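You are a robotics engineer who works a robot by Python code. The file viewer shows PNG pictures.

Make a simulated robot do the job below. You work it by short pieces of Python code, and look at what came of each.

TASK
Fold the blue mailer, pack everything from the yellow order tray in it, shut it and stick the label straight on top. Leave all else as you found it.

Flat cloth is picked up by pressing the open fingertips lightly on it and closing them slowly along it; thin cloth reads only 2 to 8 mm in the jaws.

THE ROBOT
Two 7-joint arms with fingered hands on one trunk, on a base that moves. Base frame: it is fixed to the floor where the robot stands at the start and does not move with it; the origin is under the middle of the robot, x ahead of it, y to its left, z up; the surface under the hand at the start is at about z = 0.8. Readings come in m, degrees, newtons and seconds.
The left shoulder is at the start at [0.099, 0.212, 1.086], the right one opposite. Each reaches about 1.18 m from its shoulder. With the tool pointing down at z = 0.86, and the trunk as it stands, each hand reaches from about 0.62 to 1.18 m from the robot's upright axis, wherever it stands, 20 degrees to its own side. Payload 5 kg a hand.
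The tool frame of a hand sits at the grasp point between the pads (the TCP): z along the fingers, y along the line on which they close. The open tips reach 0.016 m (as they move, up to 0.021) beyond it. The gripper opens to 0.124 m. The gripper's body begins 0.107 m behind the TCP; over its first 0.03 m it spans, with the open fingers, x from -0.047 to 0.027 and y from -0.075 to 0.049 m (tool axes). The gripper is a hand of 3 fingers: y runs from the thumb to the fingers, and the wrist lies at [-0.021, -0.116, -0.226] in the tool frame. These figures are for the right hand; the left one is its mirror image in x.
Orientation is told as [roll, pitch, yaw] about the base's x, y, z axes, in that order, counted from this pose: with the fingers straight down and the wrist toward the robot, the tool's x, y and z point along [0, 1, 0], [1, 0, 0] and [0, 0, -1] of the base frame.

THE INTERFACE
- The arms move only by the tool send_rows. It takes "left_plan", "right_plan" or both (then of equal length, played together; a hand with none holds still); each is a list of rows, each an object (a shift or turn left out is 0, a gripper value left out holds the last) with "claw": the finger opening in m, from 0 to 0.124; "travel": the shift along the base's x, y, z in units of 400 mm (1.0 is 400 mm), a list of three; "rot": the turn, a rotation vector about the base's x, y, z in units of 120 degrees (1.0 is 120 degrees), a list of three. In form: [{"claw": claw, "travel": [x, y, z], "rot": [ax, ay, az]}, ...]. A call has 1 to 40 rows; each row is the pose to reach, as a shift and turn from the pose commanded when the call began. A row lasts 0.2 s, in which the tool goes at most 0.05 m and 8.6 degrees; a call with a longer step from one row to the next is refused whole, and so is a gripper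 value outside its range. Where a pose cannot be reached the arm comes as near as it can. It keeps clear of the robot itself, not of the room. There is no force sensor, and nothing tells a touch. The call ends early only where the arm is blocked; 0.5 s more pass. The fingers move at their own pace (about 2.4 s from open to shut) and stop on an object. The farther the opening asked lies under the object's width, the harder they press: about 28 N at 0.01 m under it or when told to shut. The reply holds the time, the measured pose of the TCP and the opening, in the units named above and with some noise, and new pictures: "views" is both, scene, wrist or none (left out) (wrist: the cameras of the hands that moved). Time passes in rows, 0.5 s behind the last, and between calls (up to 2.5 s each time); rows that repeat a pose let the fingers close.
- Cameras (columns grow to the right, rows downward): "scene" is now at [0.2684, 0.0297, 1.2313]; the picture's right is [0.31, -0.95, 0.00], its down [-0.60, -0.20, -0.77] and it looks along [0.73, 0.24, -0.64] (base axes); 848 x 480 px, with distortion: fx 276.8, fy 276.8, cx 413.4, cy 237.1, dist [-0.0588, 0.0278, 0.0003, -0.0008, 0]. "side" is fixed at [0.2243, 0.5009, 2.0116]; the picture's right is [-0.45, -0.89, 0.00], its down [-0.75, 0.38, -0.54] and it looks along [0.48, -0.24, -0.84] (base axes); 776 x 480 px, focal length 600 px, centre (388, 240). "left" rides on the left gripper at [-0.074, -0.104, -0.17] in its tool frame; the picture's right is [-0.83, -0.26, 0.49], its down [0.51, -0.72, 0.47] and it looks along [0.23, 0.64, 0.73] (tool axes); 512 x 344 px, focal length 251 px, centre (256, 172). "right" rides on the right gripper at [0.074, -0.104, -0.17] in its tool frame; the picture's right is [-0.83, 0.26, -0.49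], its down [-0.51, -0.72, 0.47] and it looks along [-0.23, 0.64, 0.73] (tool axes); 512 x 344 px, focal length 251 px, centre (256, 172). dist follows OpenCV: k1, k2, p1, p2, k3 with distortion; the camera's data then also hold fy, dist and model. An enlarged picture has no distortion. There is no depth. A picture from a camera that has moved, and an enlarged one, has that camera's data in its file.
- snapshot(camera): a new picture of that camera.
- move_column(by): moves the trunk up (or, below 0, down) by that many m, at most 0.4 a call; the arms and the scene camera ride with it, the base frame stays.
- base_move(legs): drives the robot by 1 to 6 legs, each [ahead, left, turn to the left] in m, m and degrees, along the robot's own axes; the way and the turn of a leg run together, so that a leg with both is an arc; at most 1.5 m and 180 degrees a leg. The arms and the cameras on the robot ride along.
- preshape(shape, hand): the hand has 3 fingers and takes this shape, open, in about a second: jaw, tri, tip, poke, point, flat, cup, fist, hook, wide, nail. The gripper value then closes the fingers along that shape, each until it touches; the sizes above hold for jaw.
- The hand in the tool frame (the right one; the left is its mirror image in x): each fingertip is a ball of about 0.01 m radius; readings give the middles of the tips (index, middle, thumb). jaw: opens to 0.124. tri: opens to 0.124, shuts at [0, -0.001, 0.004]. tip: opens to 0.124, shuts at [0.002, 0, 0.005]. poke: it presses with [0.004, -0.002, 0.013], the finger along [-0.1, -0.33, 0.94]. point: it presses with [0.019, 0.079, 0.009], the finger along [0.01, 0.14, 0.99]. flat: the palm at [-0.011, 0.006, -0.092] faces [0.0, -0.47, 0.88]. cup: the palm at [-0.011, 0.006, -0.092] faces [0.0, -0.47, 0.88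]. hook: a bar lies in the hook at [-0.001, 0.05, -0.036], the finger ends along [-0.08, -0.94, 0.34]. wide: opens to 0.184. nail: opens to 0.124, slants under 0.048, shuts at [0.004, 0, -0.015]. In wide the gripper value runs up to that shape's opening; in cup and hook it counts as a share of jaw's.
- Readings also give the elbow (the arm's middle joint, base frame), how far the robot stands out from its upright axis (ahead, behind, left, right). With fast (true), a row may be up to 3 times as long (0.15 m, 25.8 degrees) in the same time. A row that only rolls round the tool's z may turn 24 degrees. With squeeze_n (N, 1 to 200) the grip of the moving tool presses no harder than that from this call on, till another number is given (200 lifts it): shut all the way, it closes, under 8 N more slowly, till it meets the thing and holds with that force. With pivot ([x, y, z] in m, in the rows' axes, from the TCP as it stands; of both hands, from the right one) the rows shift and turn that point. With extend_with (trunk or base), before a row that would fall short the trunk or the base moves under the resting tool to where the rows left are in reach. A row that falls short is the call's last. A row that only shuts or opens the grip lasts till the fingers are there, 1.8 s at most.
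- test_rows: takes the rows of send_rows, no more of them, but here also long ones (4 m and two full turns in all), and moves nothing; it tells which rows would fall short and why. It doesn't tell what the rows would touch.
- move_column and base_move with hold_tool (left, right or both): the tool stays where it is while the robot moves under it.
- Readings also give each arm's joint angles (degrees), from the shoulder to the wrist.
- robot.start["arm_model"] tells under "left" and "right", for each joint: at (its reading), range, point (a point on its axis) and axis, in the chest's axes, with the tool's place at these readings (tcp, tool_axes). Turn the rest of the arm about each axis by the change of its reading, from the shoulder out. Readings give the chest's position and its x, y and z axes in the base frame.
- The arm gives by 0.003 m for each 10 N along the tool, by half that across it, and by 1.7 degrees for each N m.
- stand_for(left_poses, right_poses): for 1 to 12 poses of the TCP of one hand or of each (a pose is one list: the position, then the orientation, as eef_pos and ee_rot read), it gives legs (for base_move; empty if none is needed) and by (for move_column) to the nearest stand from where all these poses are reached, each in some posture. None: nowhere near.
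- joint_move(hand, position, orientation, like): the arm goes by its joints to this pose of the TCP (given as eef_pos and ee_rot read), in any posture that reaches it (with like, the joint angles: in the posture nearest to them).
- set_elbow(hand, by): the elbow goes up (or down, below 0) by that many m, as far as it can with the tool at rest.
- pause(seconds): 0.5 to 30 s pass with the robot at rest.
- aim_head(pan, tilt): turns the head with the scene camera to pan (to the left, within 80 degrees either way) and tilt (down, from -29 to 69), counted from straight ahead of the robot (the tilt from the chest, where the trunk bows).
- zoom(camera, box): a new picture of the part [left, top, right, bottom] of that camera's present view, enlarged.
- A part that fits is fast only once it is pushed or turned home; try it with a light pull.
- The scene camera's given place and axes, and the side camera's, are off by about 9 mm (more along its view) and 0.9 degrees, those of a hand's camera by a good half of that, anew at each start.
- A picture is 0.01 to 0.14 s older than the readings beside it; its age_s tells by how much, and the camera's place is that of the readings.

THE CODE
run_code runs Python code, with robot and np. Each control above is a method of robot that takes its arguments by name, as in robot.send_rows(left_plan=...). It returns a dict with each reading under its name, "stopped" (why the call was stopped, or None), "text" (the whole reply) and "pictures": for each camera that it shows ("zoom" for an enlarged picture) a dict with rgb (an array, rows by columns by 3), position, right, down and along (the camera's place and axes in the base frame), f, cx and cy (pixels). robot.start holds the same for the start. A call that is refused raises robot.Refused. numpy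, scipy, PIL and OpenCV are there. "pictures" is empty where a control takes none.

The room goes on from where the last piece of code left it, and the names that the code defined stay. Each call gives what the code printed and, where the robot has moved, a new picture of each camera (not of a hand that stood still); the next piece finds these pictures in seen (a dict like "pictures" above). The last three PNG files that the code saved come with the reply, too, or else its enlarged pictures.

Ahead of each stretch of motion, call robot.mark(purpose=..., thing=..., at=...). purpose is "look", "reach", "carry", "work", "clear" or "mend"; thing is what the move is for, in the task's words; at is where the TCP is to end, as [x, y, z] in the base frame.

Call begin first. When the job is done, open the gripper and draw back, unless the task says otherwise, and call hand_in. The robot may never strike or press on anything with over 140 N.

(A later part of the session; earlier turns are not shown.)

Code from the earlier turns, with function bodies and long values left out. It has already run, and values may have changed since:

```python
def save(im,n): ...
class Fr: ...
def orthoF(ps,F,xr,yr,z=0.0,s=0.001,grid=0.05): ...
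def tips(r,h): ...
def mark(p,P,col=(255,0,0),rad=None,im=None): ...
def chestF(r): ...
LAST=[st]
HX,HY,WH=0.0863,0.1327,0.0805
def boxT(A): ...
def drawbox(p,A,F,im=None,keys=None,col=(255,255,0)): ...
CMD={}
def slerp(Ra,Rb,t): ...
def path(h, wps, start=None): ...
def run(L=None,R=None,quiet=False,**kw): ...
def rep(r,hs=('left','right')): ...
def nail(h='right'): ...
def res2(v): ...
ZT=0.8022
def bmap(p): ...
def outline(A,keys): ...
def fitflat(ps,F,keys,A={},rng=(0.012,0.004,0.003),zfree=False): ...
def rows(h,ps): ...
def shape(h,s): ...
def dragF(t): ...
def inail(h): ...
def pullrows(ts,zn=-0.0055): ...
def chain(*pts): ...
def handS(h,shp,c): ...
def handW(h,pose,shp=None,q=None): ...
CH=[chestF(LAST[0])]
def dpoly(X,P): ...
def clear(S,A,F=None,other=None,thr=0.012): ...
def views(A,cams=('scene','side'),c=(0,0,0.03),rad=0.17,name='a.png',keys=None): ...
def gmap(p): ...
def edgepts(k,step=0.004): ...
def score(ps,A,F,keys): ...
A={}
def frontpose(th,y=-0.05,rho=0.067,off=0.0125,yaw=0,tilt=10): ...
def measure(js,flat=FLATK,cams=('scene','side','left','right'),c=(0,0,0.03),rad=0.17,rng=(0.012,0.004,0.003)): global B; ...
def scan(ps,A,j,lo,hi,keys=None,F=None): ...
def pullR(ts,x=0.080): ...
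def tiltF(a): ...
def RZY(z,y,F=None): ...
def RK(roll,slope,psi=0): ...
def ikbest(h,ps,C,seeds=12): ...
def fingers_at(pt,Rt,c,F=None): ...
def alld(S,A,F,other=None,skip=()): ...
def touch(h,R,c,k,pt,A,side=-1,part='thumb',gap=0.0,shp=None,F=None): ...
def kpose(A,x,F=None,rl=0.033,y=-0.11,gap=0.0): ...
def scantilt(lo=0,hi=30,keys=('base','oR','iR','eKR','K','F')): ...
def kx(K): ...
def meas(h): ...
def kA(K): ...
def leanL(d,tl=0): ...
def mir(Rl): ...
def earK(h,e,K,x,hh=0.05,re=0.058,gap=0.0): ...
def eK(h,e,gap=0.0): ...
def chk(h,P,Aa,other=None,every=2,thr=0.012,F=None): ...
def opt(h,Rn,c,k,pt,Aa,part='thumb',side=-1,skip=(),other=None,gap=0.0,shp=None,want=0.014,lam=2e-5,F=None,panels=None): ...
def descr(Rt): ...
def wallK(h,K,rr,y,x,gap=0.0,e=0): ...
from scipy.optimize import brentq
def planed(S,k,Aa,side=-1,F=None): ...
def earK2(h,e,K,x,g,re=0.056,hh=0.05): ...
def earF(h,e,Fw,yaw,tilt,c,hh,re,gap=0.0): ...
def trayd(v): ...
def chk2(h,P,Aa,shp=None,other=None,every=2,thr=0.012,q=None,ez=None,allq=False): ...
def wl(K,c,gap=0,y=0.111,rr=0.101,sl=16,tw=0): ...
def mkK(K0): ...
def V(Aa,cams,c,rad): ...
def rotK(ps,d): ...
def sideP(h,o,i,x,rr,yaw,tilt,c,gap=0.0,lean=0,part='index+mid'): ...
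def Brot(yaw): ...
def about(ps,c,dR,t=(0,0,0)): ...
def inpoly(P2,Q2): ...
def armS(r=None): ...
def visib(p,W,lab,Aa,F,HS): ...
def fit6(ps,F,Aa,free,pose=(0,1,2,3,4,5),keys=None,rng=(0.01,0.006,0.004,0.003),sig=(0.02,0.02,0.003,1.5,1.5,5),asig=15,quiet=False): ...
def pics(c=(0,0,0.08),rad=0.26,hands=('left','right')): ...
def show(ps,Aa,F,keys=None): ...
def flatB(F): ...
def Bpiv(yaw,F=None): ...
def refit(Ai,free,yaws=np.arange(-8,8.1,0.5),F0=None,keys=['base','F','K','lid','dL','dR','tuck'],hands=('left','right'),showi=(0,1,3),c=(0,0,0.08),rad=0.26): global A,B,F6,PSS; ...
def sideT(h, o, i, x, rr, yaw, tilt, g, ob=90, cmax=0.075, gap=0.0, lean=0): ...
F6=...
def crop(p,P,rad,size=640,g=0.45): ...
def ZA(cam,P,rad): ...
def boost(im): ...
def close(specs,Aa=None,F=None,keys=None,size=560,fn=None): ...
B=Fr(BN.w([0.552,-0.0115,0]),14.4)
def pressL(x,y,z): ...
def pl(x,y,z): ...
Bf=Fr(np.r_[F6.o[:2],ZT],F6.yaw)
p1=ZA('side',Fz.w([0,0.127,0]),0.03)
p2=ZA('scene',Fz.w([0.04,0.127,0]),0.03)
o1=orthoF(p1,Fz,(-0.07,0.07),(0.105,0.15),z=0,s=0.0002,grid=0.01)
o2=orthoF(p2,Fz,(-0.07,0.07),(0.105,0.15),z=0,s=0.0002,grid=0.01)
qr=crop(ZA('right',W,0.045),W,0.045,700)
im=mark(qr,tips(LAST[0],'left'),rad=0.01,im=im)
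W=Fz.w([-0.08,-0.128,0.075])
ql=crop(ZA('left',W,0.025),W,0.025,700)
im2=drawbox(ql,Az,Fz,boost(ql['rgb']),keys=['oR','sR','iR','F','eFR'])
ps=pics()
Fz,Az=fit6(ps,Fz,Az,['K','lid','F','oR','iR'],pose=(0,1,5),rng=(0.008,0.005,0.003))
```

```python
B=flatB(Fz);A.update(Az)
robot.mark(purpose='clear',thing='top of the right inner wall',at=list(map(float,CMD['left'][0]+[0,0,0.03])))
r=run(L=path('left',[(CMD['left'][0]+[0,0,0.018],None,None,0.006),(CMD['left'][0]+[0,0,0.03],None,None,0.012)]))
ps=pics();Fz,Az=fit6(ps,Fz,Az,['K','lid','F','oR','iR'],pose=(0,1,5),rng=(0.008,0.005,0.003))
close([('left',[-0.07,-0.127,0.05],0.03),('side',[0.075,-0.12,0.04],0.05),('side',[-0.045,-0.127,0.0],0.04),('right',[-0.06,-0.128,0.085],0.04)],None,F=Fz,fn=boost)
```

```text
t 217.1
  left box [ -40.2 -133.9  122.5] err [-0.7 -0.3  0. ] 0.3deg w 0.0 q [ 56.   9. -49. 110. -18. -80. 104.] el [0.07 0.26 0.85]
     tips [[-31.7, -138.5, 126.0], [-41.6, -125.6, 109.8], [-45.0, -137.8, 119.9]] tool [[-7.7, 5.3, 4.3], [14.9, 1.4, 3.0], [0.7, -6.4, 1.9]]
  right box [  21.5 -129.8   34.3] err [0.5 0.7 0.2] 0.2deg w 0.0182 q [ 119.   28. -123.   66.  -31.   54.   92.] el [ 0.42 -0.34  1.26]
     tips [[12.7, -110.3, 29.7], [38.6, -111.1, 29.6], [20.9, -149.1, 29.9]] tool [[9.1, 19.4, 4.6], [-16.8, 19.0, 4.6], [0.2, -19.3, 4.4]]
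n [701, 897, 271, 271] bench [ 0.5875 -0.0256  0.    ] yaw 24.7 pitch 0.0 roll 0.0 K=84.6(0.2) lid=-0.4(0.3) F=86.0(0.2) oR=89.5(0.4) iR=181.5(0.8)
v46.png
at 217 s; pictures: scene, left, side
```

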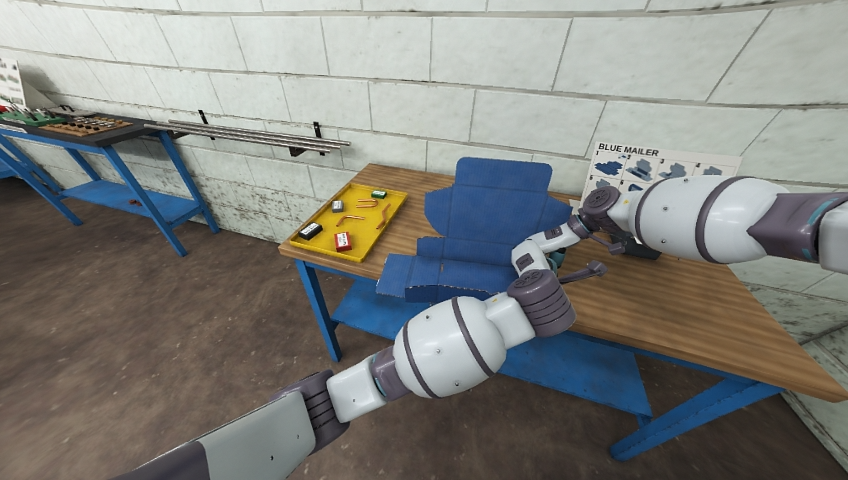

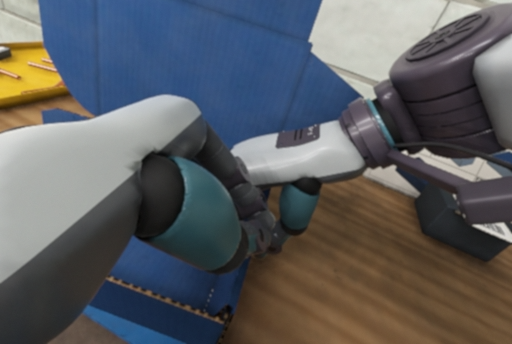

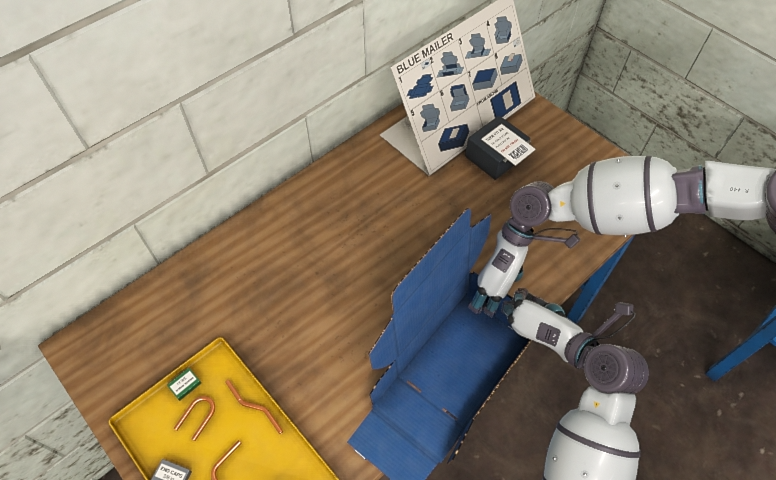

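View /workdir/runs/start0/v46.png

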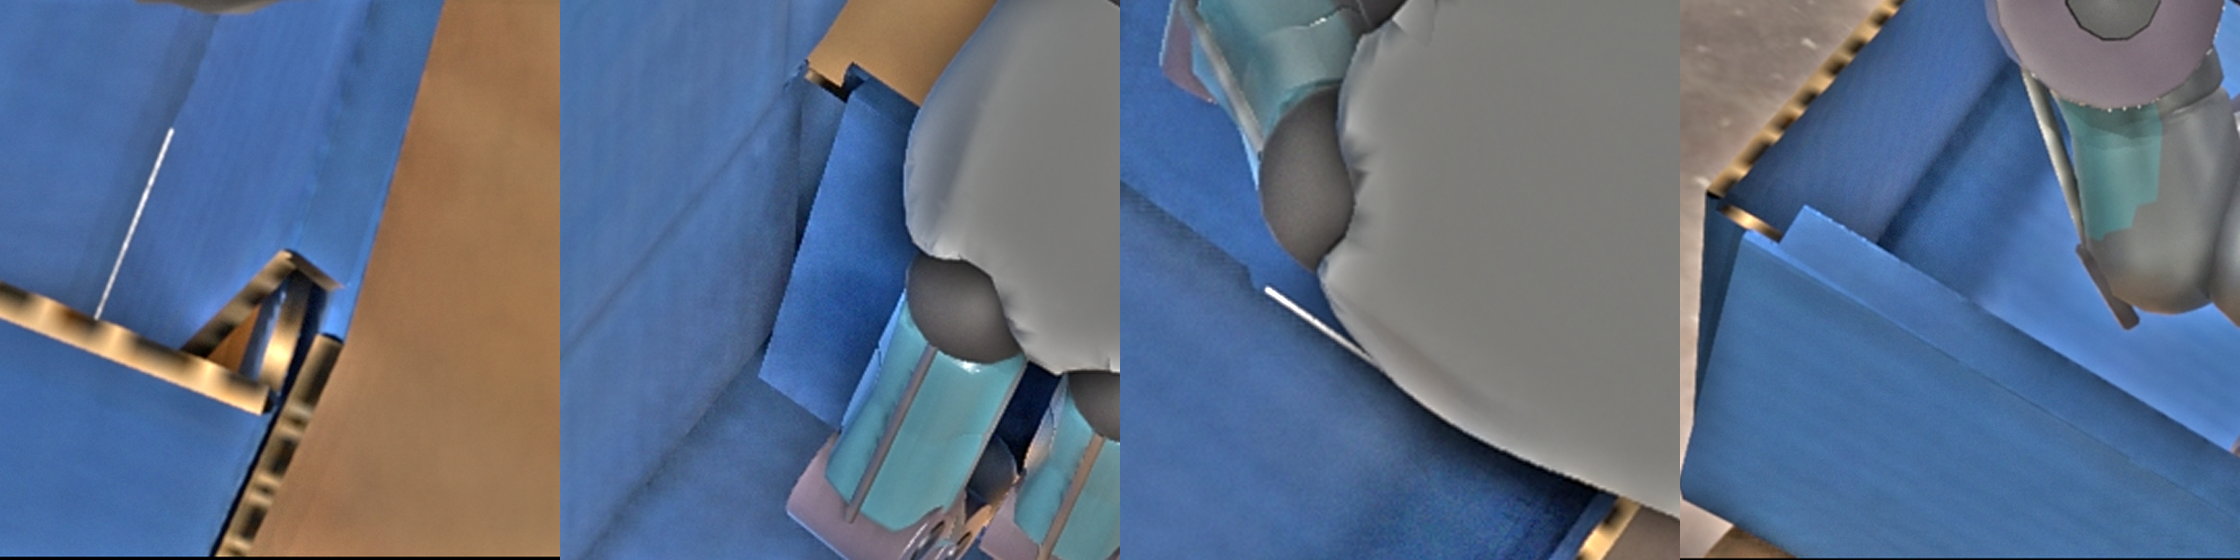

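```python
B=flatB(Fz);A.update(Az)
robot.mark(purpose='mend',thing='right inner wall of the mailer',at=list(map(float,CMD['right'][0])))
r=run(R=[[CMD['right'][0]+B.d([0,-0.002,0]),CMD['right'][1],0.009],[CMD['right'][0]+B.d([0,-0.003,0]),CMD['right'][1],0.009],[CMD['right'][0]+B.d([0,-0.003,0]),CMD['right'][1],0.0]],squeeze_n=14,quiet=True)
ps=pics();Fz,Az=fit6(ps,Fz,Az,['K','lid','F','oR','iR'],pose=(0,1,5),rng=(0.008,0.005,0.003));B=flatB(Fz);rep(r)
robot.mark(purpose='work',thing='top of the right inner wall',at=list(map(float,pl(-0.04,-0.127,0.09)[0])))
r=run(L=path('left',[(*pl(-0.04,-0.1265,0.097),0.012),(*pl(-0.04,-0.127,0.09),0.005),(*pl(-0.04,-0.131,0.08),0.004)]))
ps=pics();Fz,Az=fit6(ps,Fz,Az,['K','lid','F','oR','iR'],pose=(0,1,5),rng=(0.008,0.005,0.003))
close([('left',[-0.07,-0.127,0.05],0.03),('side',[0.075,-0.12,0.04],0.05),('right',[-0.06,-0.128,0.085],0.04)],None,F=Fz,fn=boost)
```

```text
n [733, 921, 248, 207] bench [ 0.5866 -0.0214  0.    ] yaw 24.8 pitch 0.0 roll 0.0 K=85.0(0.2) lid=-0.7(0.3) F=85.8(0.2) oR=89.6(0.5) iR=187.2(0.4)
t 219.0
  left box [ -40.1 -133.9  122.2] err [-0.7 -0.3 -0.3] 0.2deg w 0.0 q [ 56.   9. -49. 110. -18. -80. 104.] el [0.07 0.26 0.85]
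     tips [[-31.6, -138.6, 125.7], [-41.5, -125.6, 109.5], [-44.9, -137.9, 119.6]] tool [[-7.7, 5.3, 4.3], [14.9, 1.4, 3.0], [0.7, -6.4, 1.9]]
  right box [  19.4 -133.    33.9] err [-1.6  0.6 -0.2] 0.3deg w 0.0126 q [ 119.   29. -123.   66.  -31.   54.   92.] el [ 0.42 -0.35  1.26]
     tips [[11.2, -119.7, 30.0], [35.9, -119.5, 31.0], [19.6, -145.3, 32.3]] tool [[8.5, 13.1, 3.9], [-16.2, 13.8, 2.8], [-0.4, -12.3, 1.6]]
t 220.9
  left box [ -39.1 -138.3  105.3] err [-0.1  0.9 11.8] 0.8deg w 0.0 q [ 55.   9. -49. 108. -20. -77. 105.] el [0.06 0.26 0.85]
     tips [[-30.6, -143.0, 108.9], [-41.1, -129.5, 92.6], [-43.8, -142.3, 102.7]] tool [[-7.7, 5.3, 4.3], [15.4, 1.0, 2.2], [0.7, -6.4, 1.9]]
  right box [  19.3 -132.3   32.2] err [-1.7  1.3 -1.9] 0.2deg w 0.0121 q [ 119.   29. -123.   66.  -31.   54.   92.] el [ 0.42 -0.34  1.25]
     tips [[10.5, -120.2, 27.8], [35.8, -119.9, 29.1], [19.5, -144.6, 30.6]] tool [[9.0, 11.9, 4.4], [-16.3, 12.7, 3.0], [-0.4, -12.3, 1.6]]
n [751, 908, 269, 227] bench [ 0.5865 -0.0219  0.    ] yaw 24.7 pitch 0.0 roll 0.0 K=85.0(0.2) lid=-0.4(0.3) F=86.0(0.2) oR=90.4(0.5) iR=187.4(0.5)
v47.png
at 221 s; pictures: scene, right, left, side, v47.png
```

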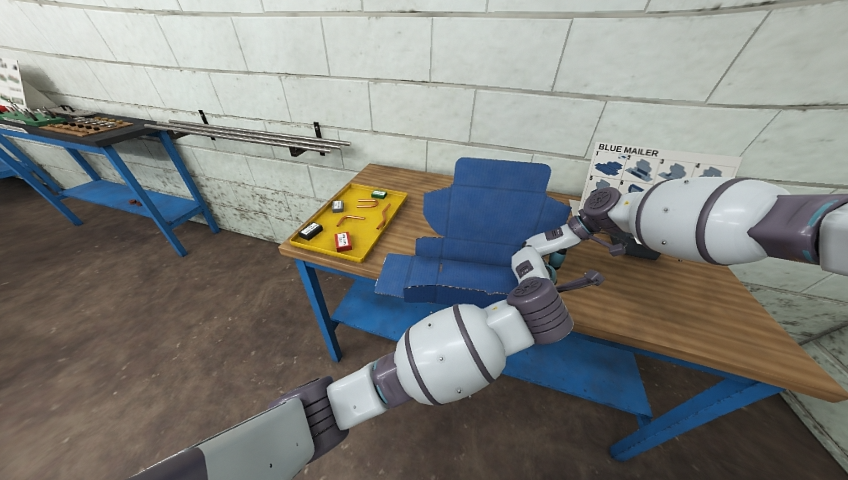

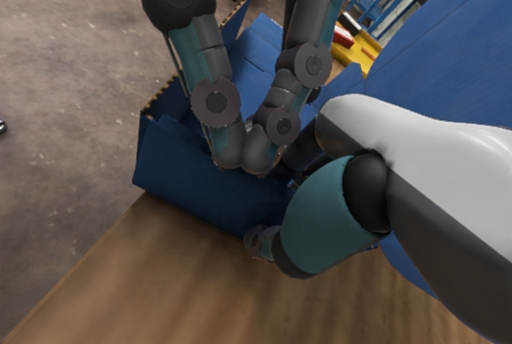

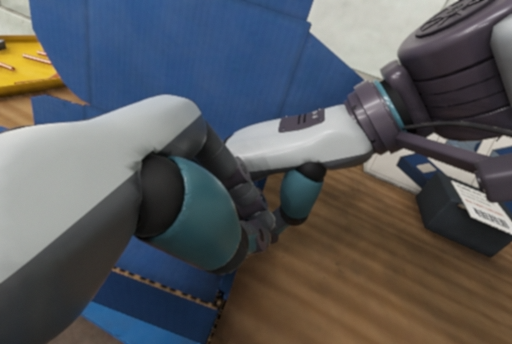

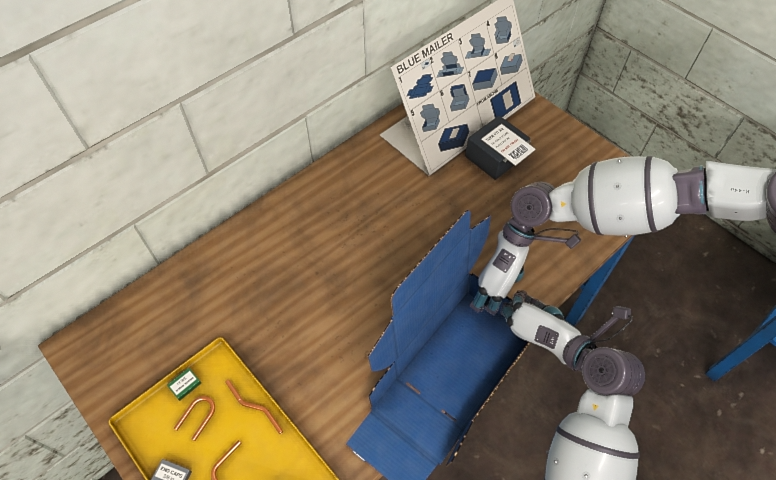

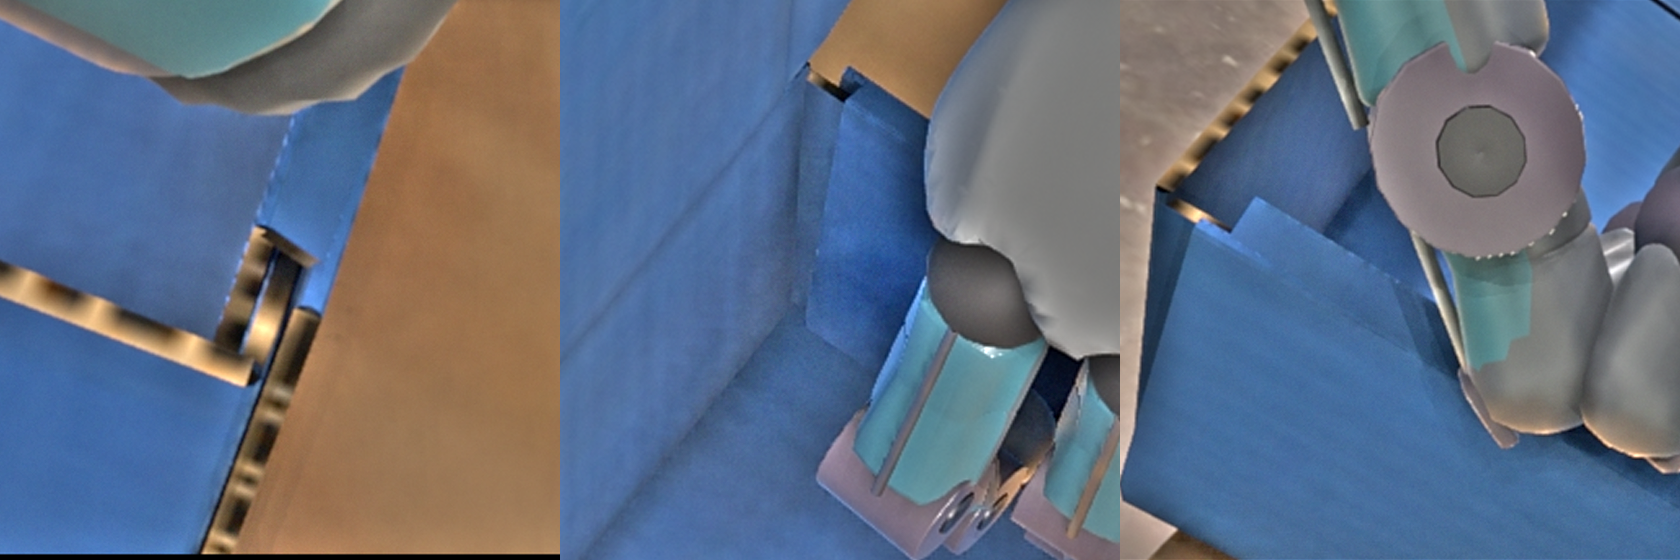

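View /workdir/runs/start0/v47.png

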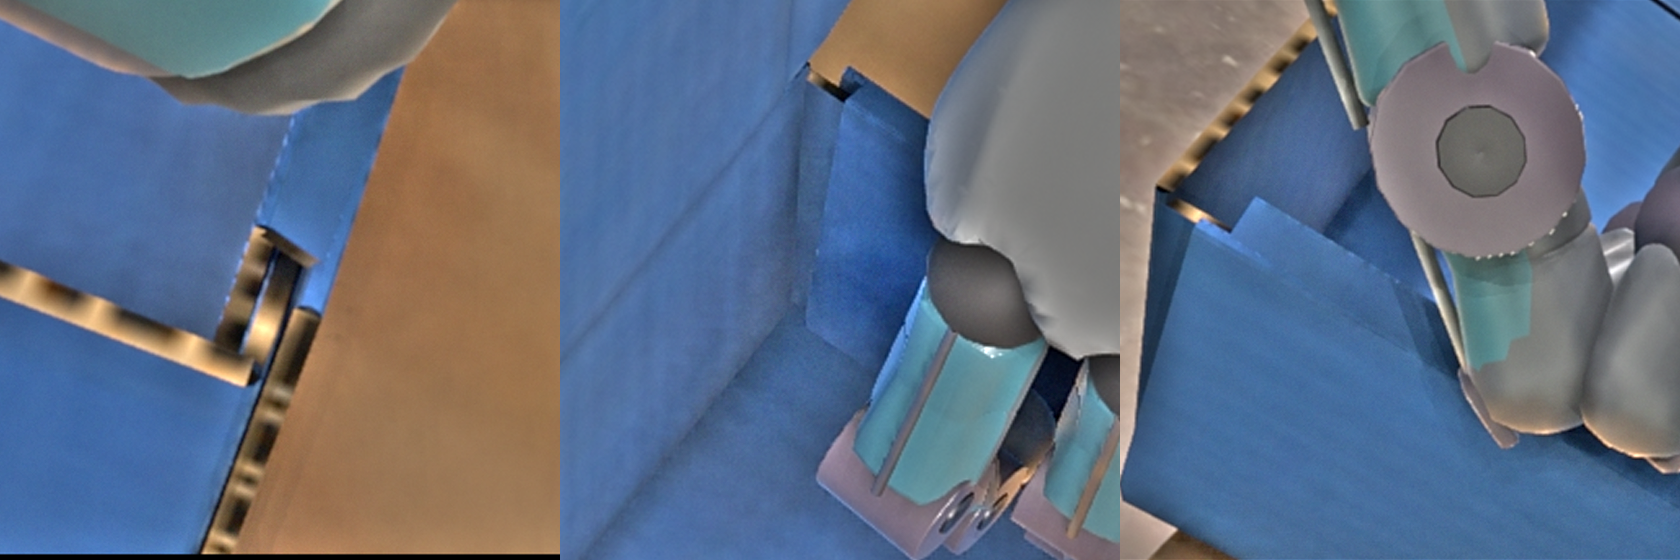

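```python
B=flatB(Fz);A.update(K=85,F=86,lid=0,oR=89,iR=181);CH[0]=chestF(LAST[0]);othR=handW('right',meas('right'),'jaw',LAST[0]['right_joint angles'])
def earKL(e,K,x,c,re=0.06,hh=0.042,gap=0.0):
    Aa={**A,'K':K,'eKL':e};Rt=mir(RK(*x))
    mk=lambda c:touch('left',Rt,c,'eKL',(HX+hh,0.1292+re),Aa,part='thumb',shp='jaw',gap=gap)
    if isinstance(c,tuple):
        g=c[0];f=lambda c:planed(np.vstack([handW('left',mk(c),'jaw')[k] for k in('index','mid')]),'K',Aa)-g
        c=0.124 if f(0.124)<0 else (0.0 if f(0)>0 else brentq(f,0,0.124))
    return mk(c),Aa
tabKL=[(0,85,(0,24,12),0.05,0.066,0.042,0.008),(0,89,(0,24,12),0.05,0.066),(15,90,(0,24,12),0.05,0.065),(35,90,(0,23,10),0.05,0.062),(55,90,(0,21,7),0.058,0.06),(75,90,(0,19,4),(0.008,),0.058),(95,90,(0,17,2),(0.004,),0.056),(115,90,(0,15,0),(0.001,),0.056),(133,90,(0,14,0),(0.001,),0.056),(148,90,(0,13,0),(0.0,),0.056),(160,90,(0,13,0),(0.0,),0.056),(168,90,(0,13,0),(0.0,),0.056)]
PK=[earKL(*t) for t in tabKL];print([(np.round(B.l(p[0][0])*1000).tolist(),round(p[0][2],3)) for p in PK])
Rk=PK[0][0][1];cur=CMD['left']
wps=[(cur[0]+[0,0,0.018],cur[1],0.0,0.009),(cur[0]+B.d([0,0.02,0.045]),cur[1],0.0,0.03),(B.w([-0.02,0.08,0.14]),slerp(cur[1],Rk,0.4),0.015,0.045),(B.w([0.03,0.22,0.125]),slerp(cur[1],Rk,0.75),0.03,0.045),(B.w([0.1,0.255,0.095]),slerp(cur[1],Rk,0.92),0.045,0.04),(PK[0][0][0]+B.d([0.006,0.035,0.02]),Rk,0.05,0.035),(*PK[0][0],0.025)]
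PL=path('left',wps);print(len(PL))
q=chk2('left',PL,A,'jaw',othR,every=1,thr=0.012);print('--')
q=chk2('left',[p[0] for p in PK],[p[1] for p in PK],'jaw',othR,every=1,q=q,thr=0.012,allq=True)
z=robot.test_rows(left_plan=rows('left',PL+[p[0] for p in PK]));print(z['text'][:200])
```

```text
[([146.0, 193.0, 38.0], 0.05), ([135.0, 193.0, 40.0], 0.05), ([118.0, 193.0, 40.0], 0.05), ([98.0, 187.0, 40.0], 0.05), ([85.0, 175.0, 41.0], 0.058), ([70.0, 158.0, 42.0], 0.052), ([66.0, 138.0, 42.0], 0.052), ([65.0, 119.0, 42.0], 0.047), ([68.0, 103.0, 42.0], 0.04), ([72.0, 91.0, 42.0], 0.03), ([77.0, 84.0, 42.0], 0.02), ([81.0, 81.0, 42.0], 0.013)]
20
0 [ 54   8 -48 108 -20 -77 104] el0.84  mid-iR:-2 mid-sR:-1 mid-eFR:0 mid-oR:0 index2~palm:10 thumb-oR:12 index~thumb2:17
1 [ 54   7 -47 108 -20 -78 102] el0.84  mid-iR:7 mid-sR:8 mid-oR:8 mid-eFR:9 index2~palm:11 index~thumb2:15 index~palm:16
2 [ 54   7 -45 110 -19 -79 100] el0.84  index2~palm:13 index~palm:13 index~thumb2:18 mid2~palm:18 mid~palm:20 mid2~index2:23 mid~index2:25
3 [ 54   7 -44 112 -18 -80  98] el0.84  index~palm:12 index2~palm:16 mid~palm:18 mid2~palm:20 mid~index2:25 index~thumb2:26 mid2~index2:26
4 [ 52  12 -40 115 -11 -76  96] el0.84  index~palm:8 index~index2:14 mid~index2:19 mid~palm:23 index2~palm:24 index2~index2:30 thumb~palm:30
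18 [ 63  31 -21  62  98 -56   8] el0.94  thumb-eKL:11 TRAY-wrist:22
19 [ 62  30 -21  62  96 -55   8] el0.93  thumb-eKL:9 mid-bench:11 TRAY-wrist:12
--
0 [ 62  29 -19  62  95 -56   8] el0.93  thumb-eKL:9 mid-bench:11 TRAY-wrist:12
1 [ 60  29 -18  65  94 -56  10] el0.92  thumb-eKL:1 thumb2-eKL:6 TRAY-wrist:14
2 [ 58  30 -17  69  93 -55  12] el0.91  thumb-eKL:1 TRAY-wrist:14
3 [ 54  30 -16  75  92 -53  14] el0.90  thumb-eKL:1 TRAY-wrist:9
4 [ 50  30 -14  79  91 -49  16] el0.88  thumb-eKL:1 TRAY-wrist:7
5 [ 47  28 -13  83  89 -45  19] el0.87  thumb-eKL:1 TRAY-wrist:17
6 [ 45  26 -13  85  87 -42  20] el0.85  thumb-eKL:1 index-eKL:4 index-K:5 mid-K:6 mid-eKL:6 TRAY-wrist:20
7 [ 44  24 -13  86  85 -39  21] el0.85  thumb-eKL:1 index-K:2 mid-K:2 mid-eKL:4 index-eKL:5 index2-eKL:7 index2-K:9 TRAY-wrist:25
8 [ 45  23 -13  85  85 -39  21] el0.84  thumb-eKL:1 mid-K:2 index-K:2 mid2-K:9 index2-K:9 mid-eKL:9 mid2-eKL:9 TRAY-wrist:24
9 [ 45  21 -13  84  85 -38  20] el0.84  wrist-iL:-1 index-K:1 thumb-eKL:1 mid-K:1 index2-K:8 mid2-K:8 wrist-bench:11 TRAY-wrist:24
10 [ 46  21 -13  83  85 -38  20] el0.84  wrist-iL:-5 index-K:1 mid-K:1 thumb-eKL:1 wrist-bench:7 index2-K:9 mid2-K:9 TRAY-wrist:24
11 [ 47  20 -14  82  85 -38  20] el0.84  wrist-iL:-6 index-K:1 mid-K:1 thumb-eKL:1 wrist-bench:5 mid2-K:9 index2-K:9 TRAY-wrist:24
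every row is in reach
left fingertips at the last pose, as now bent (base frame): [[0.617, 0.244, 0.85], [0.61, 0.249, 0.828], [0.605, 0.244, 0.842]]
at 221 s; pictures: scene, side
```

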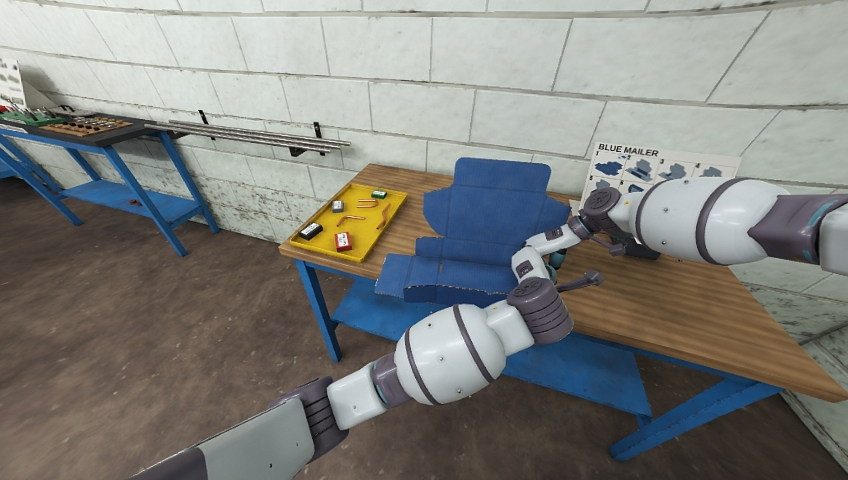

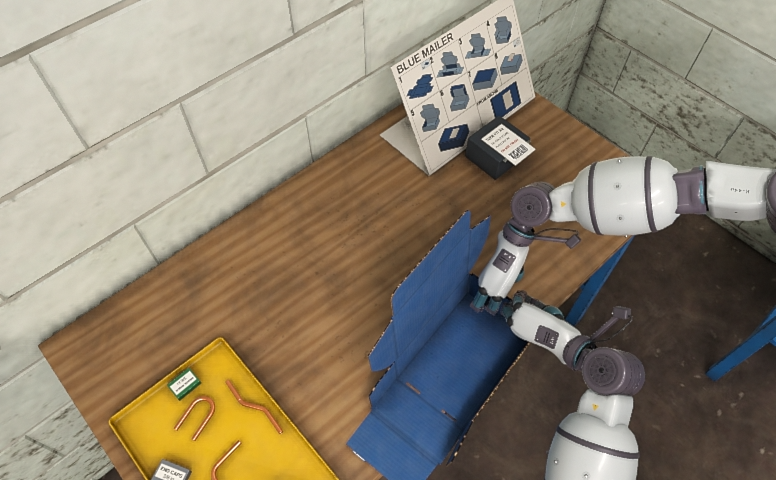

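```python
tabKL=[(0,85,(8,25,12),0.04,0.066,0.052,0.008),(0,89,(8,25,12),0.04,0.066,0.052),(15,90,(8,25,12),0.042,0.065,0.052),(35,90,(9,24,10),0.046,0.062,0.053),(55,90,(10,22,7),0.055,0.06,0.055),(75,90,(11,20,4),(0.008,),0.058,0.056),(95,90,(12,18,2),(0.004,),0.056,0.056),(115,90,(12,16,0),(0.001,),0.056,0.055),(133,90,(12,15,0),(0.001,),0.056,0.054),(148,90,(12,15,0),(0.0,),0.056,0.052),(160,90,(12,15,0),(0.0,),0.056,0.051),(168,90,(12,15,0),(0.0,),0.056,0.05)]
PK=[earKL(*t) for t in tabKL];Rk=PK[0][0][1]
wps=[(cur[0]+[0,0,0.018],cur[1],0.0,0.009),(cur[0]+B.d([-0.02,0.02,0.045]),cur[1],0.0,0.03),(B.w([-0.05,-0.03,0.135]),slerp(cur[1],Rk,0.15),0.0,0.045),(B.w([-0.02,0.09,0.14]),slerp(cur[1],Rk,0.45),0.015,0.045),(B.w([0.03,0.22,0.125]),slerp(cur[1],Rk,0.75),0.03,0.045),(B.w([0.1,0.255,0.095]),slerp(cur[1],Rk,0.92),0.04,0.04),(PK[0][0][0]+B.d([0.008,0.035,0.018]),Rk,0.04,0.035)]
PL=path('left',wps);print(len(PL))
q=chk2('left',PL,A,'jaw',othR,every=1,thr=0.012);print('--')
q=chk2('left',[p[0] for p in PK],[p[1] for p in PK],'jaw',othR,every=1,q=q,thr=0.014)
robot.mark(purpose='clear',thing='top of the right inner wall',at=list(map(float,wps[1][0])))
r=run(L=PL[:4],quiet=True)
robot.mark(purpose='reach',thing='left back ear of the mailer',at=list(map(float,PK[0][0][0])))
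r=run(L=PL[4:])
ps=pics();Fz,Az=fit6(ps,B,A,['K','lid','F','oR','iR'],pose=(0,1,5),rng=(0.008,0.005,0.003))
close([('scene',[-0.08,-0.128,0.075],0.025),('side',[-0.045,-0.127,0.0],0.04),('scene',[0.03,-0.127,0.0],0.04),('right',[-0.08,-0.128,0.08],0.025)],None,F=Fz,fn=boost)
```

```text
18
0 [ 54   8 -48 108 -20 -77 104] el0.84  mid-iR:-2 mid-sR:-1 mid-eFR:0 mid-oR:0 index2~palm:10 thumb-oR:12 index~thumb2:17
1 [ 54   7 -47 108 -20 -78 102] el0.84  mid-iR:7 mid-sR:8 mid-oR:8 mid-eFR:9 index2~palm:11 index~thumb2:15 index~palm:16
2 [ 53   7 -46 111 -20 -79 100] el0.84  index2~palm:23 index~palm:23 index~thumb2:27 mid2~palm:28 mid~palm:30
4 [ 50  12 -40 118 -12 -78  96] el0.83  index~palm:28
17 [ 64  34 -22  65  93 -57  20] el0.95  
--
0 [ 63  32 -23  67  91 -55  21] el0.94  thumb-eKL:9 thumb2-eKL:11
1 [ 61  33 -22  70  90 -55  23] el0.93  thumb-eKL:1 thumb2-eKL:4
2 [ 59  33 -21  73  89 -54  25] el0.93  thumb-eKL:1 thumb2-eKL:11
3 [ 55  34 -21  78  88 -52  29] el0.92  thumb-eKL:1
4 [ 52  34 -20  83  85 -48  34] el0.90  thumb-eKL:1
5 [ 49  34 -19  87  82 -44  39] el0.89  thumb-eKL:1
6 [ 48  32 -20  88  79 -41  43] el0.88  thumb-eKL:1 mid-K:9 mid-eKL:9 index-eKL:10 index-K:10
7 [ 47  30 -20  89  76 -39  46] el0.87  thumb-eKL:1 mid-eKL:2 mid-K:2 index-K:7 index-eKL:9 mid2-K:11 mid2-eKL:11
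8 [ 48  29 -20  88  75 -38  46] el0.87  thumb-eKL:1 mid-K:2 index-K:7 mid-eKL:7 mid2-eKL:7 mid2-K:9 index2-K:14
9 [ 48  28 -21  88  74 -38  46] el0.87  mid-K:1 thumb-eKL:1 index-K:6 mid2-K:8 mid2-eKL:10 mid-eKL:12 index2-K:13
10 [ 49  27 -21  87  74 -38  46] el0.87  mid-K:1 thumb-eKL:1 index-K:6 mid2-K:8 thumb2-eKL:10 mid-eKL:13 index2-K:13
11 [ 50  27 -22  86  74 -38  46] el0.87  mid-K:1 thumb-eKL:1 index-K:6 thumb2-eKL:8 mid-eKL:9 mid2-K:9 thumb-K:10
t 226.0
  left box [151.3 228.9  61.6] err [ 1.8 -1.5 -1.2] 0.2deg w 0.0408 q [ 66.  38. -31.  65. 100. -53.  19.] el [0.02 0.48 0.98]
     tips [[181.4, 217.4, 61.7], [177.7, 229.1, 41.2], [120.3, 230.3, 65.7]] tool [[-9.0, 30.6, 4.4], [14.9, 29.7, 3.5], [0.8, -31.1, 2.8]]
  right box [  20.9 -132.2   32.6] err [-0.5  0.9 -1.5] 0.4deg w 0.0112 q [ 119.   29. -123.   66.  -31.   54.   92.] el [ 0.42 -0.34  1.26]
     tips [[13.2, -121.2, 29.3], [37.0, -119.5, 29.3], [21.4, -145.2, 29.6]] tool [[7.9, 10.9, 3.4], [-15.9, 13.0, 3.2], [-0.7, -13.0, 3.0]]
n [1043, 1057, 553, 629] bench [ 0.5874 -0.0225  0.    ] yaw 24.4 pitch 0.0 roll 0.0 K=85.4(0.2) lid=-1.4(0.2) F=85.9(0.2) oR=87.5(0.2) iR=183.0(0.6)
v48.png
at 226 s; pictures: scene, left, side
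```

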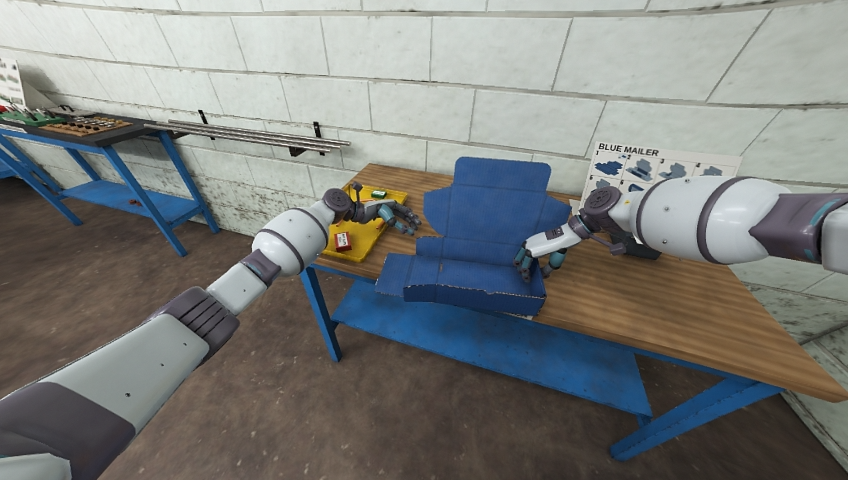

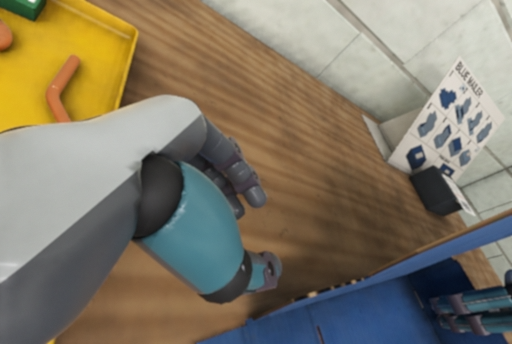

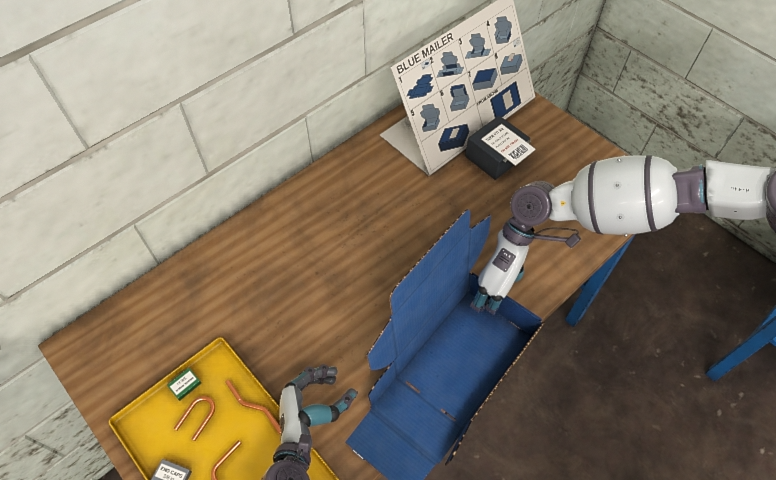

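View /workdir/runs/start0/v48.png

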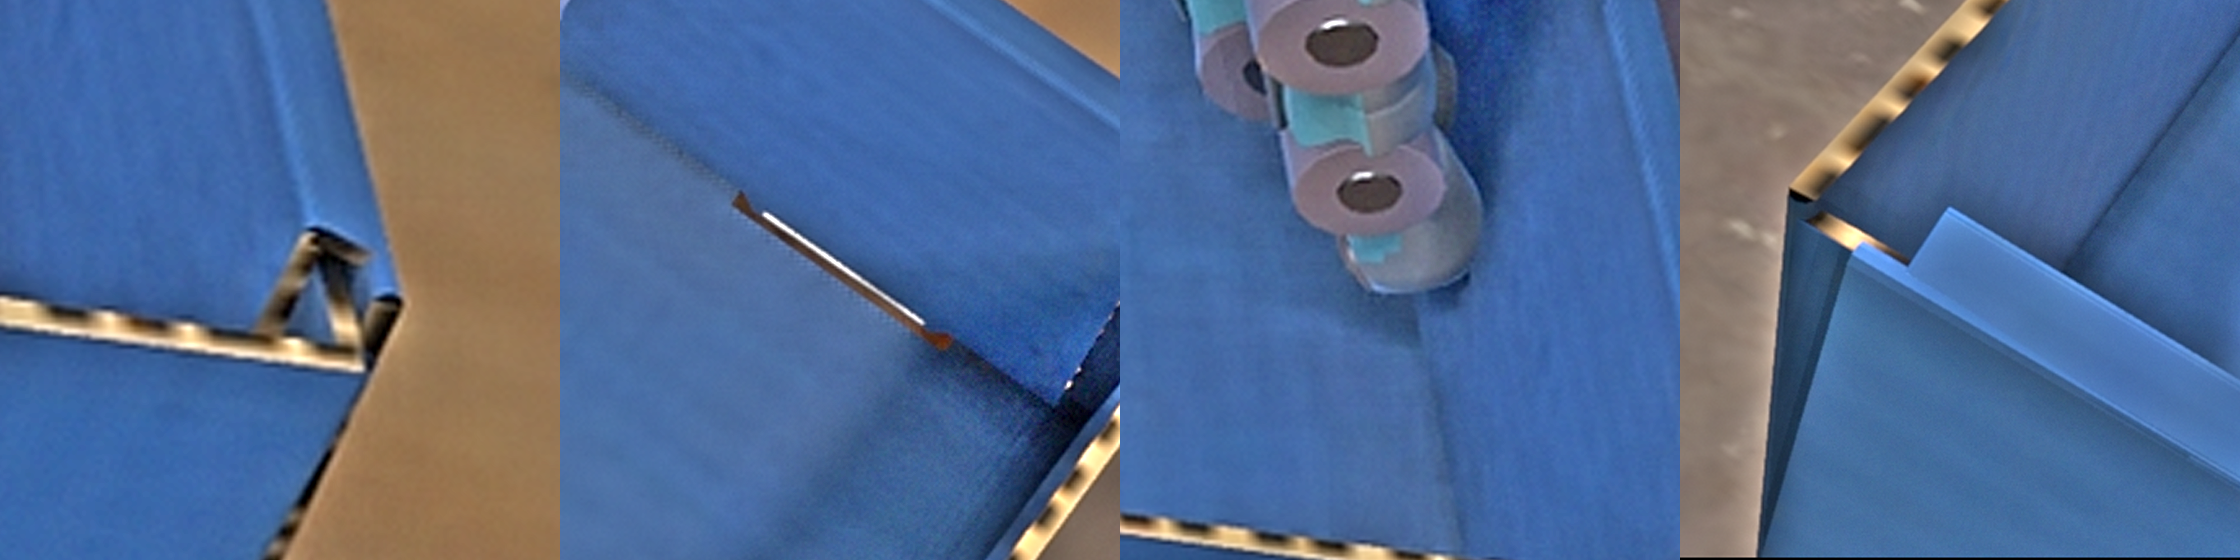

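```python
B=flatB(Fz);PK=[earKL(*t) for t in tabKL]
robot.mark(purpose='work',thing='left back ear of the mailer',at=list(map(float,PK[-1][0][0])))
L1=path('left',[(*PK[0][0],0.02)]+[(*p[0],0.025) for p in PK[1:7]])
Rw=path('right',[(CMD['right'][0]+[0,0,-0.007],None,None,0.004)])
r=run(L=L1,R=Rw+[Rw[-1]]*(len(L1)-len(Rw)),quiet=True)
def re3(Ai,free,showi=(0,1,2),rng=(0.012,0.007,0.004,0.003),pose=(0,1,5)):
    global B,PSS
    PSS=pics();Fz,Az=fit6(PSS,B,Ai,free,pose=pose,rng=rng);B=flatB(Fz);A.update(Az);show([PSS[i] for i in showi],Az,Fz)
    for h in('left','right'): print(h,'tips',np.round(B.l(tips(LAST[0],h))*1000).tolist(),'w',LAST[0][h+'_gripper_width'],'err',np.round((np.array(LAST[0][h+'_eef_pos'])-CMD[h][0])@B.R*1000,1))
re3({**A,'K':86,'eKL':92},['K','lid','F','eKL','oR'])
```

```text
n [982, 1014, 375, 560] bench [ 0.5839 -0.0242  0.    ] yaw 25.9 pitch 0.0 roll 0.0 K=84.7(0.2) lid=-0.6(0.3) F=86.3(0.2) eKL=97.9(0.3) oR=88.1(0.2)
v49.png
left tips [[114.0, 132.0, 49.0], [109.0, 140.0, 25.0], [34.0, 135.0, 56.0]] w 0.059 err [ 2.2 -0.5  0.4]
right tips [[13.0, -120.0, 27.0], [37.0, -118.0, 28.0], [21.0, -144.0, 28.0]] w 0.0116 err [-1.1  0.9  4.1]
at 229 s; pictures: scene, left, side
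```

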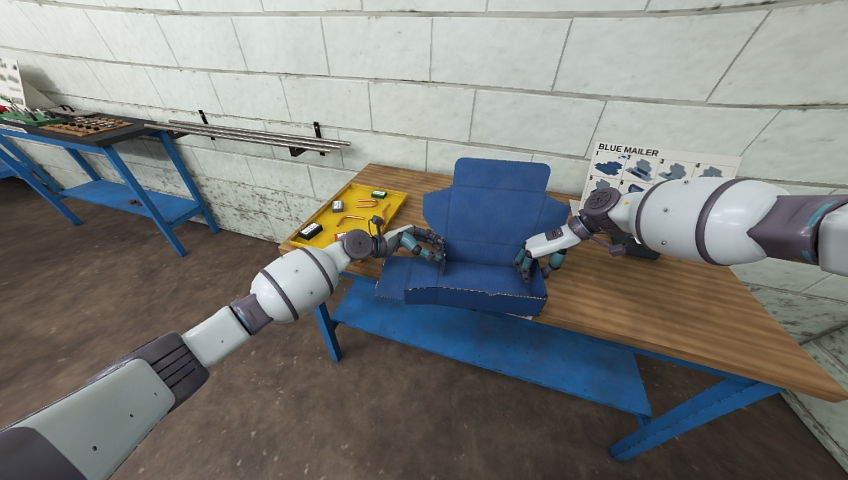

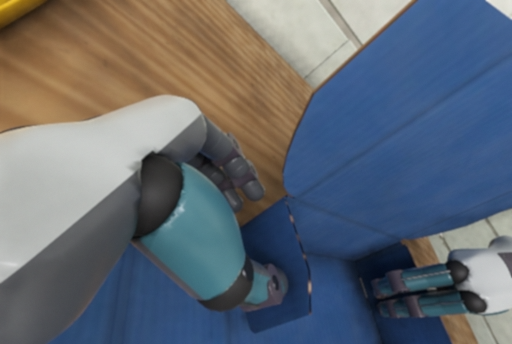

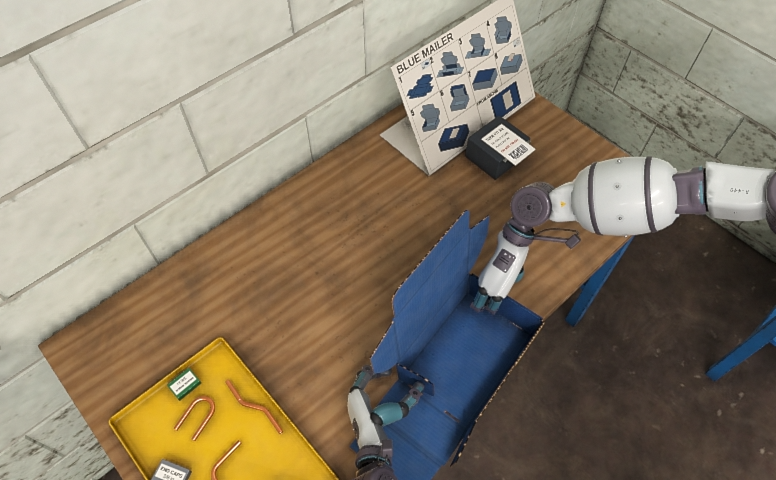

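View /workdir/runs/start0/v49.png

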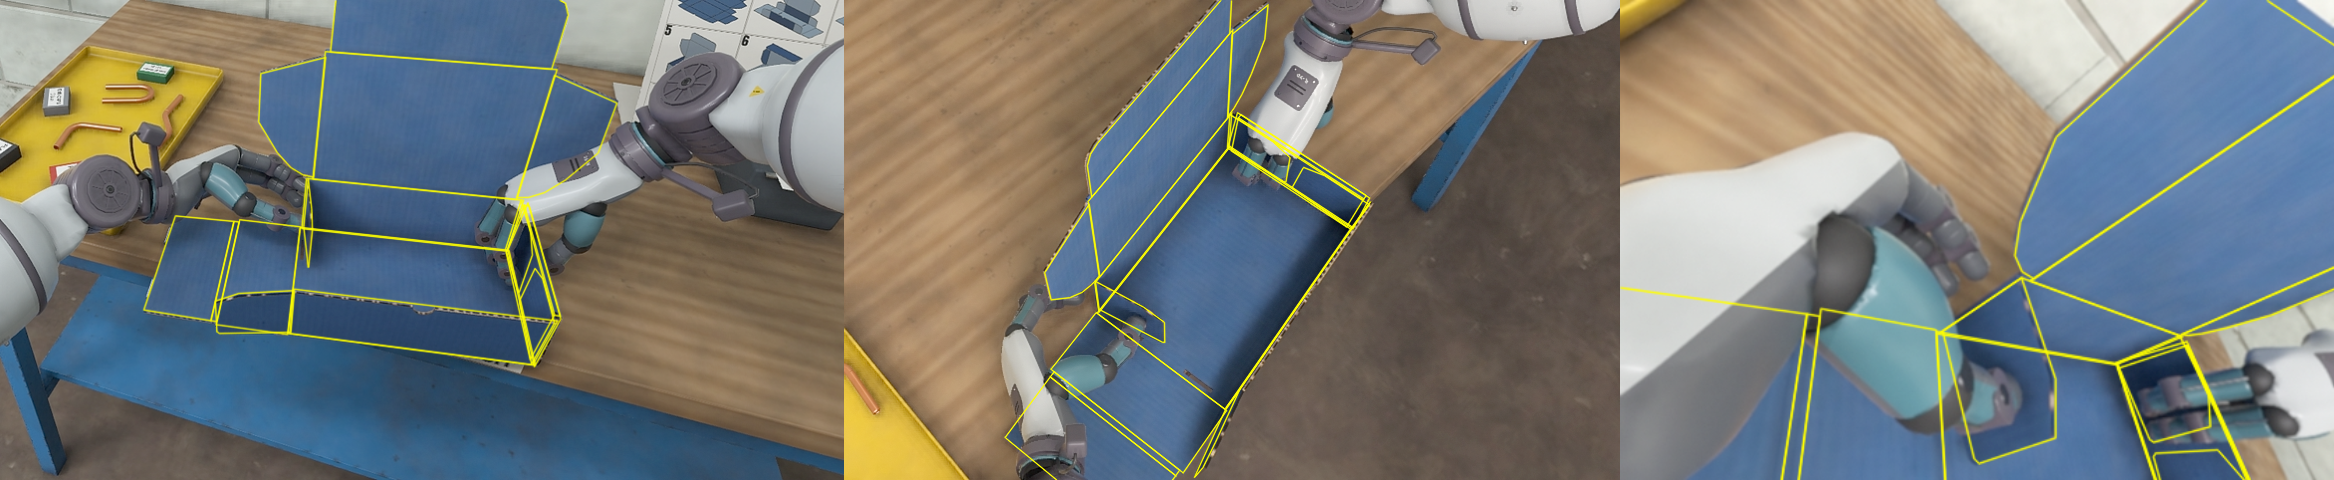

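```python
tab4=[(115,86,(9,17,0),(0.003,),0.056,0.057),(133,87,(6,17,0),(0.001,),0.056,0.057),(147,89,(4,17,0),(0.0,),0.056,0.057),(157,91,(3,17,0),(0.0,),0.056,0.057),(164,92,(3,17,0),(0.0,),0.056,0.057)]
PK2=[earKL(*t) for t in tab4];print([(np.round(B.l(p[0][0])*1000).tolist(),round(p[0][2],3)) for p in PK2])
q=chk2('left',[p[0] for p in PK2],[p[1] for p in PK2],'jaw',othR,every=1,thr=0.016)
r=run(L=path('left',[(*p[0],0.012) for p in PK2]),quiet=True)
re3({**A,'K':88,'eKL':162},['K','lid','F','eKL','oR'])
close([('scene',[-0.08,-0.128,0.075],0.025),('side',[-0.045,-0.127,0.0],0.04),('side',[0.075,-0.12,0.04],0.05),('left',[0.07,0.09,0.05],0.06)],None,fn=boost)
```

```text
[([70.0, 121.0, 56.0], 0.051), ([71.0, 104.0, 57.0], 0.041), ([73.0, 93.0, 56.0], 0.032), ([75.0, 86.0, 56.0], 0.024), ([78.0, 83.0, 55.0], 0.018)]
0 [ 52  40 -34  91  81 -26  50] el0.92  thumb-eKL:1 mid-eKL:4 mid-K:4 index-K:6 index-eKL:8 index2-eKL:11 mid2-eKL:12
1 [ 53  38 -35  90  81 -25  46] el0.92  thumb-eKL:1 mid-K:2 index-K:3 mid-eKL:8 mid2-eKL:8 mid2-K:9 index2-K:10
2 [ 53  37 -35  89  82 -24  43] el0.91  thumb-eKL:1 mid-K:1 index-K:2 mid2-K:8 index2-K:9 mid2-eKL:11 index-lid:11
3 [ 53  36 -35  89  82 -24  41] el0.91  mid-K:1 thumb-eKL:1 index-K:3 mid2-K:9 index2-K:10 palm-dL:11 thumb2-eKL:11
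4 [ 53  35 -34  88  82 -24  41] el0.91  mid-K:1 thumb-eKL:1 index-K:3 mid2-K:9 palm-dL:9 thumb2-eKL:9 index2-K:11
n [880, 897, 283, 518] bench [ 0.5852 -0.0318  0.    ] yaw 25.8 pitch 0.0 roll 0.0 K=89.5(0.2) lid=-1.3(0.3) F=85.9(0.2) eKL=158.2(1.1) oR=89.6(0.3)
v50.png
left tips [[94.0, 91.0, 62.0], [95.0, 99.0, 39.0], [72.0, 97.0, 57.0]] w 0.0195 err [2.5 6.2 0.3]
right tips [[14.0, -116.0, 28.0], [36.0, -116.0, 29.0], [21.0, -142.0, 28.0]] w 0.0116 err [-0.5 -2.7  4.8]
v51.png
at 231 s; pictures: scene, left, side
```

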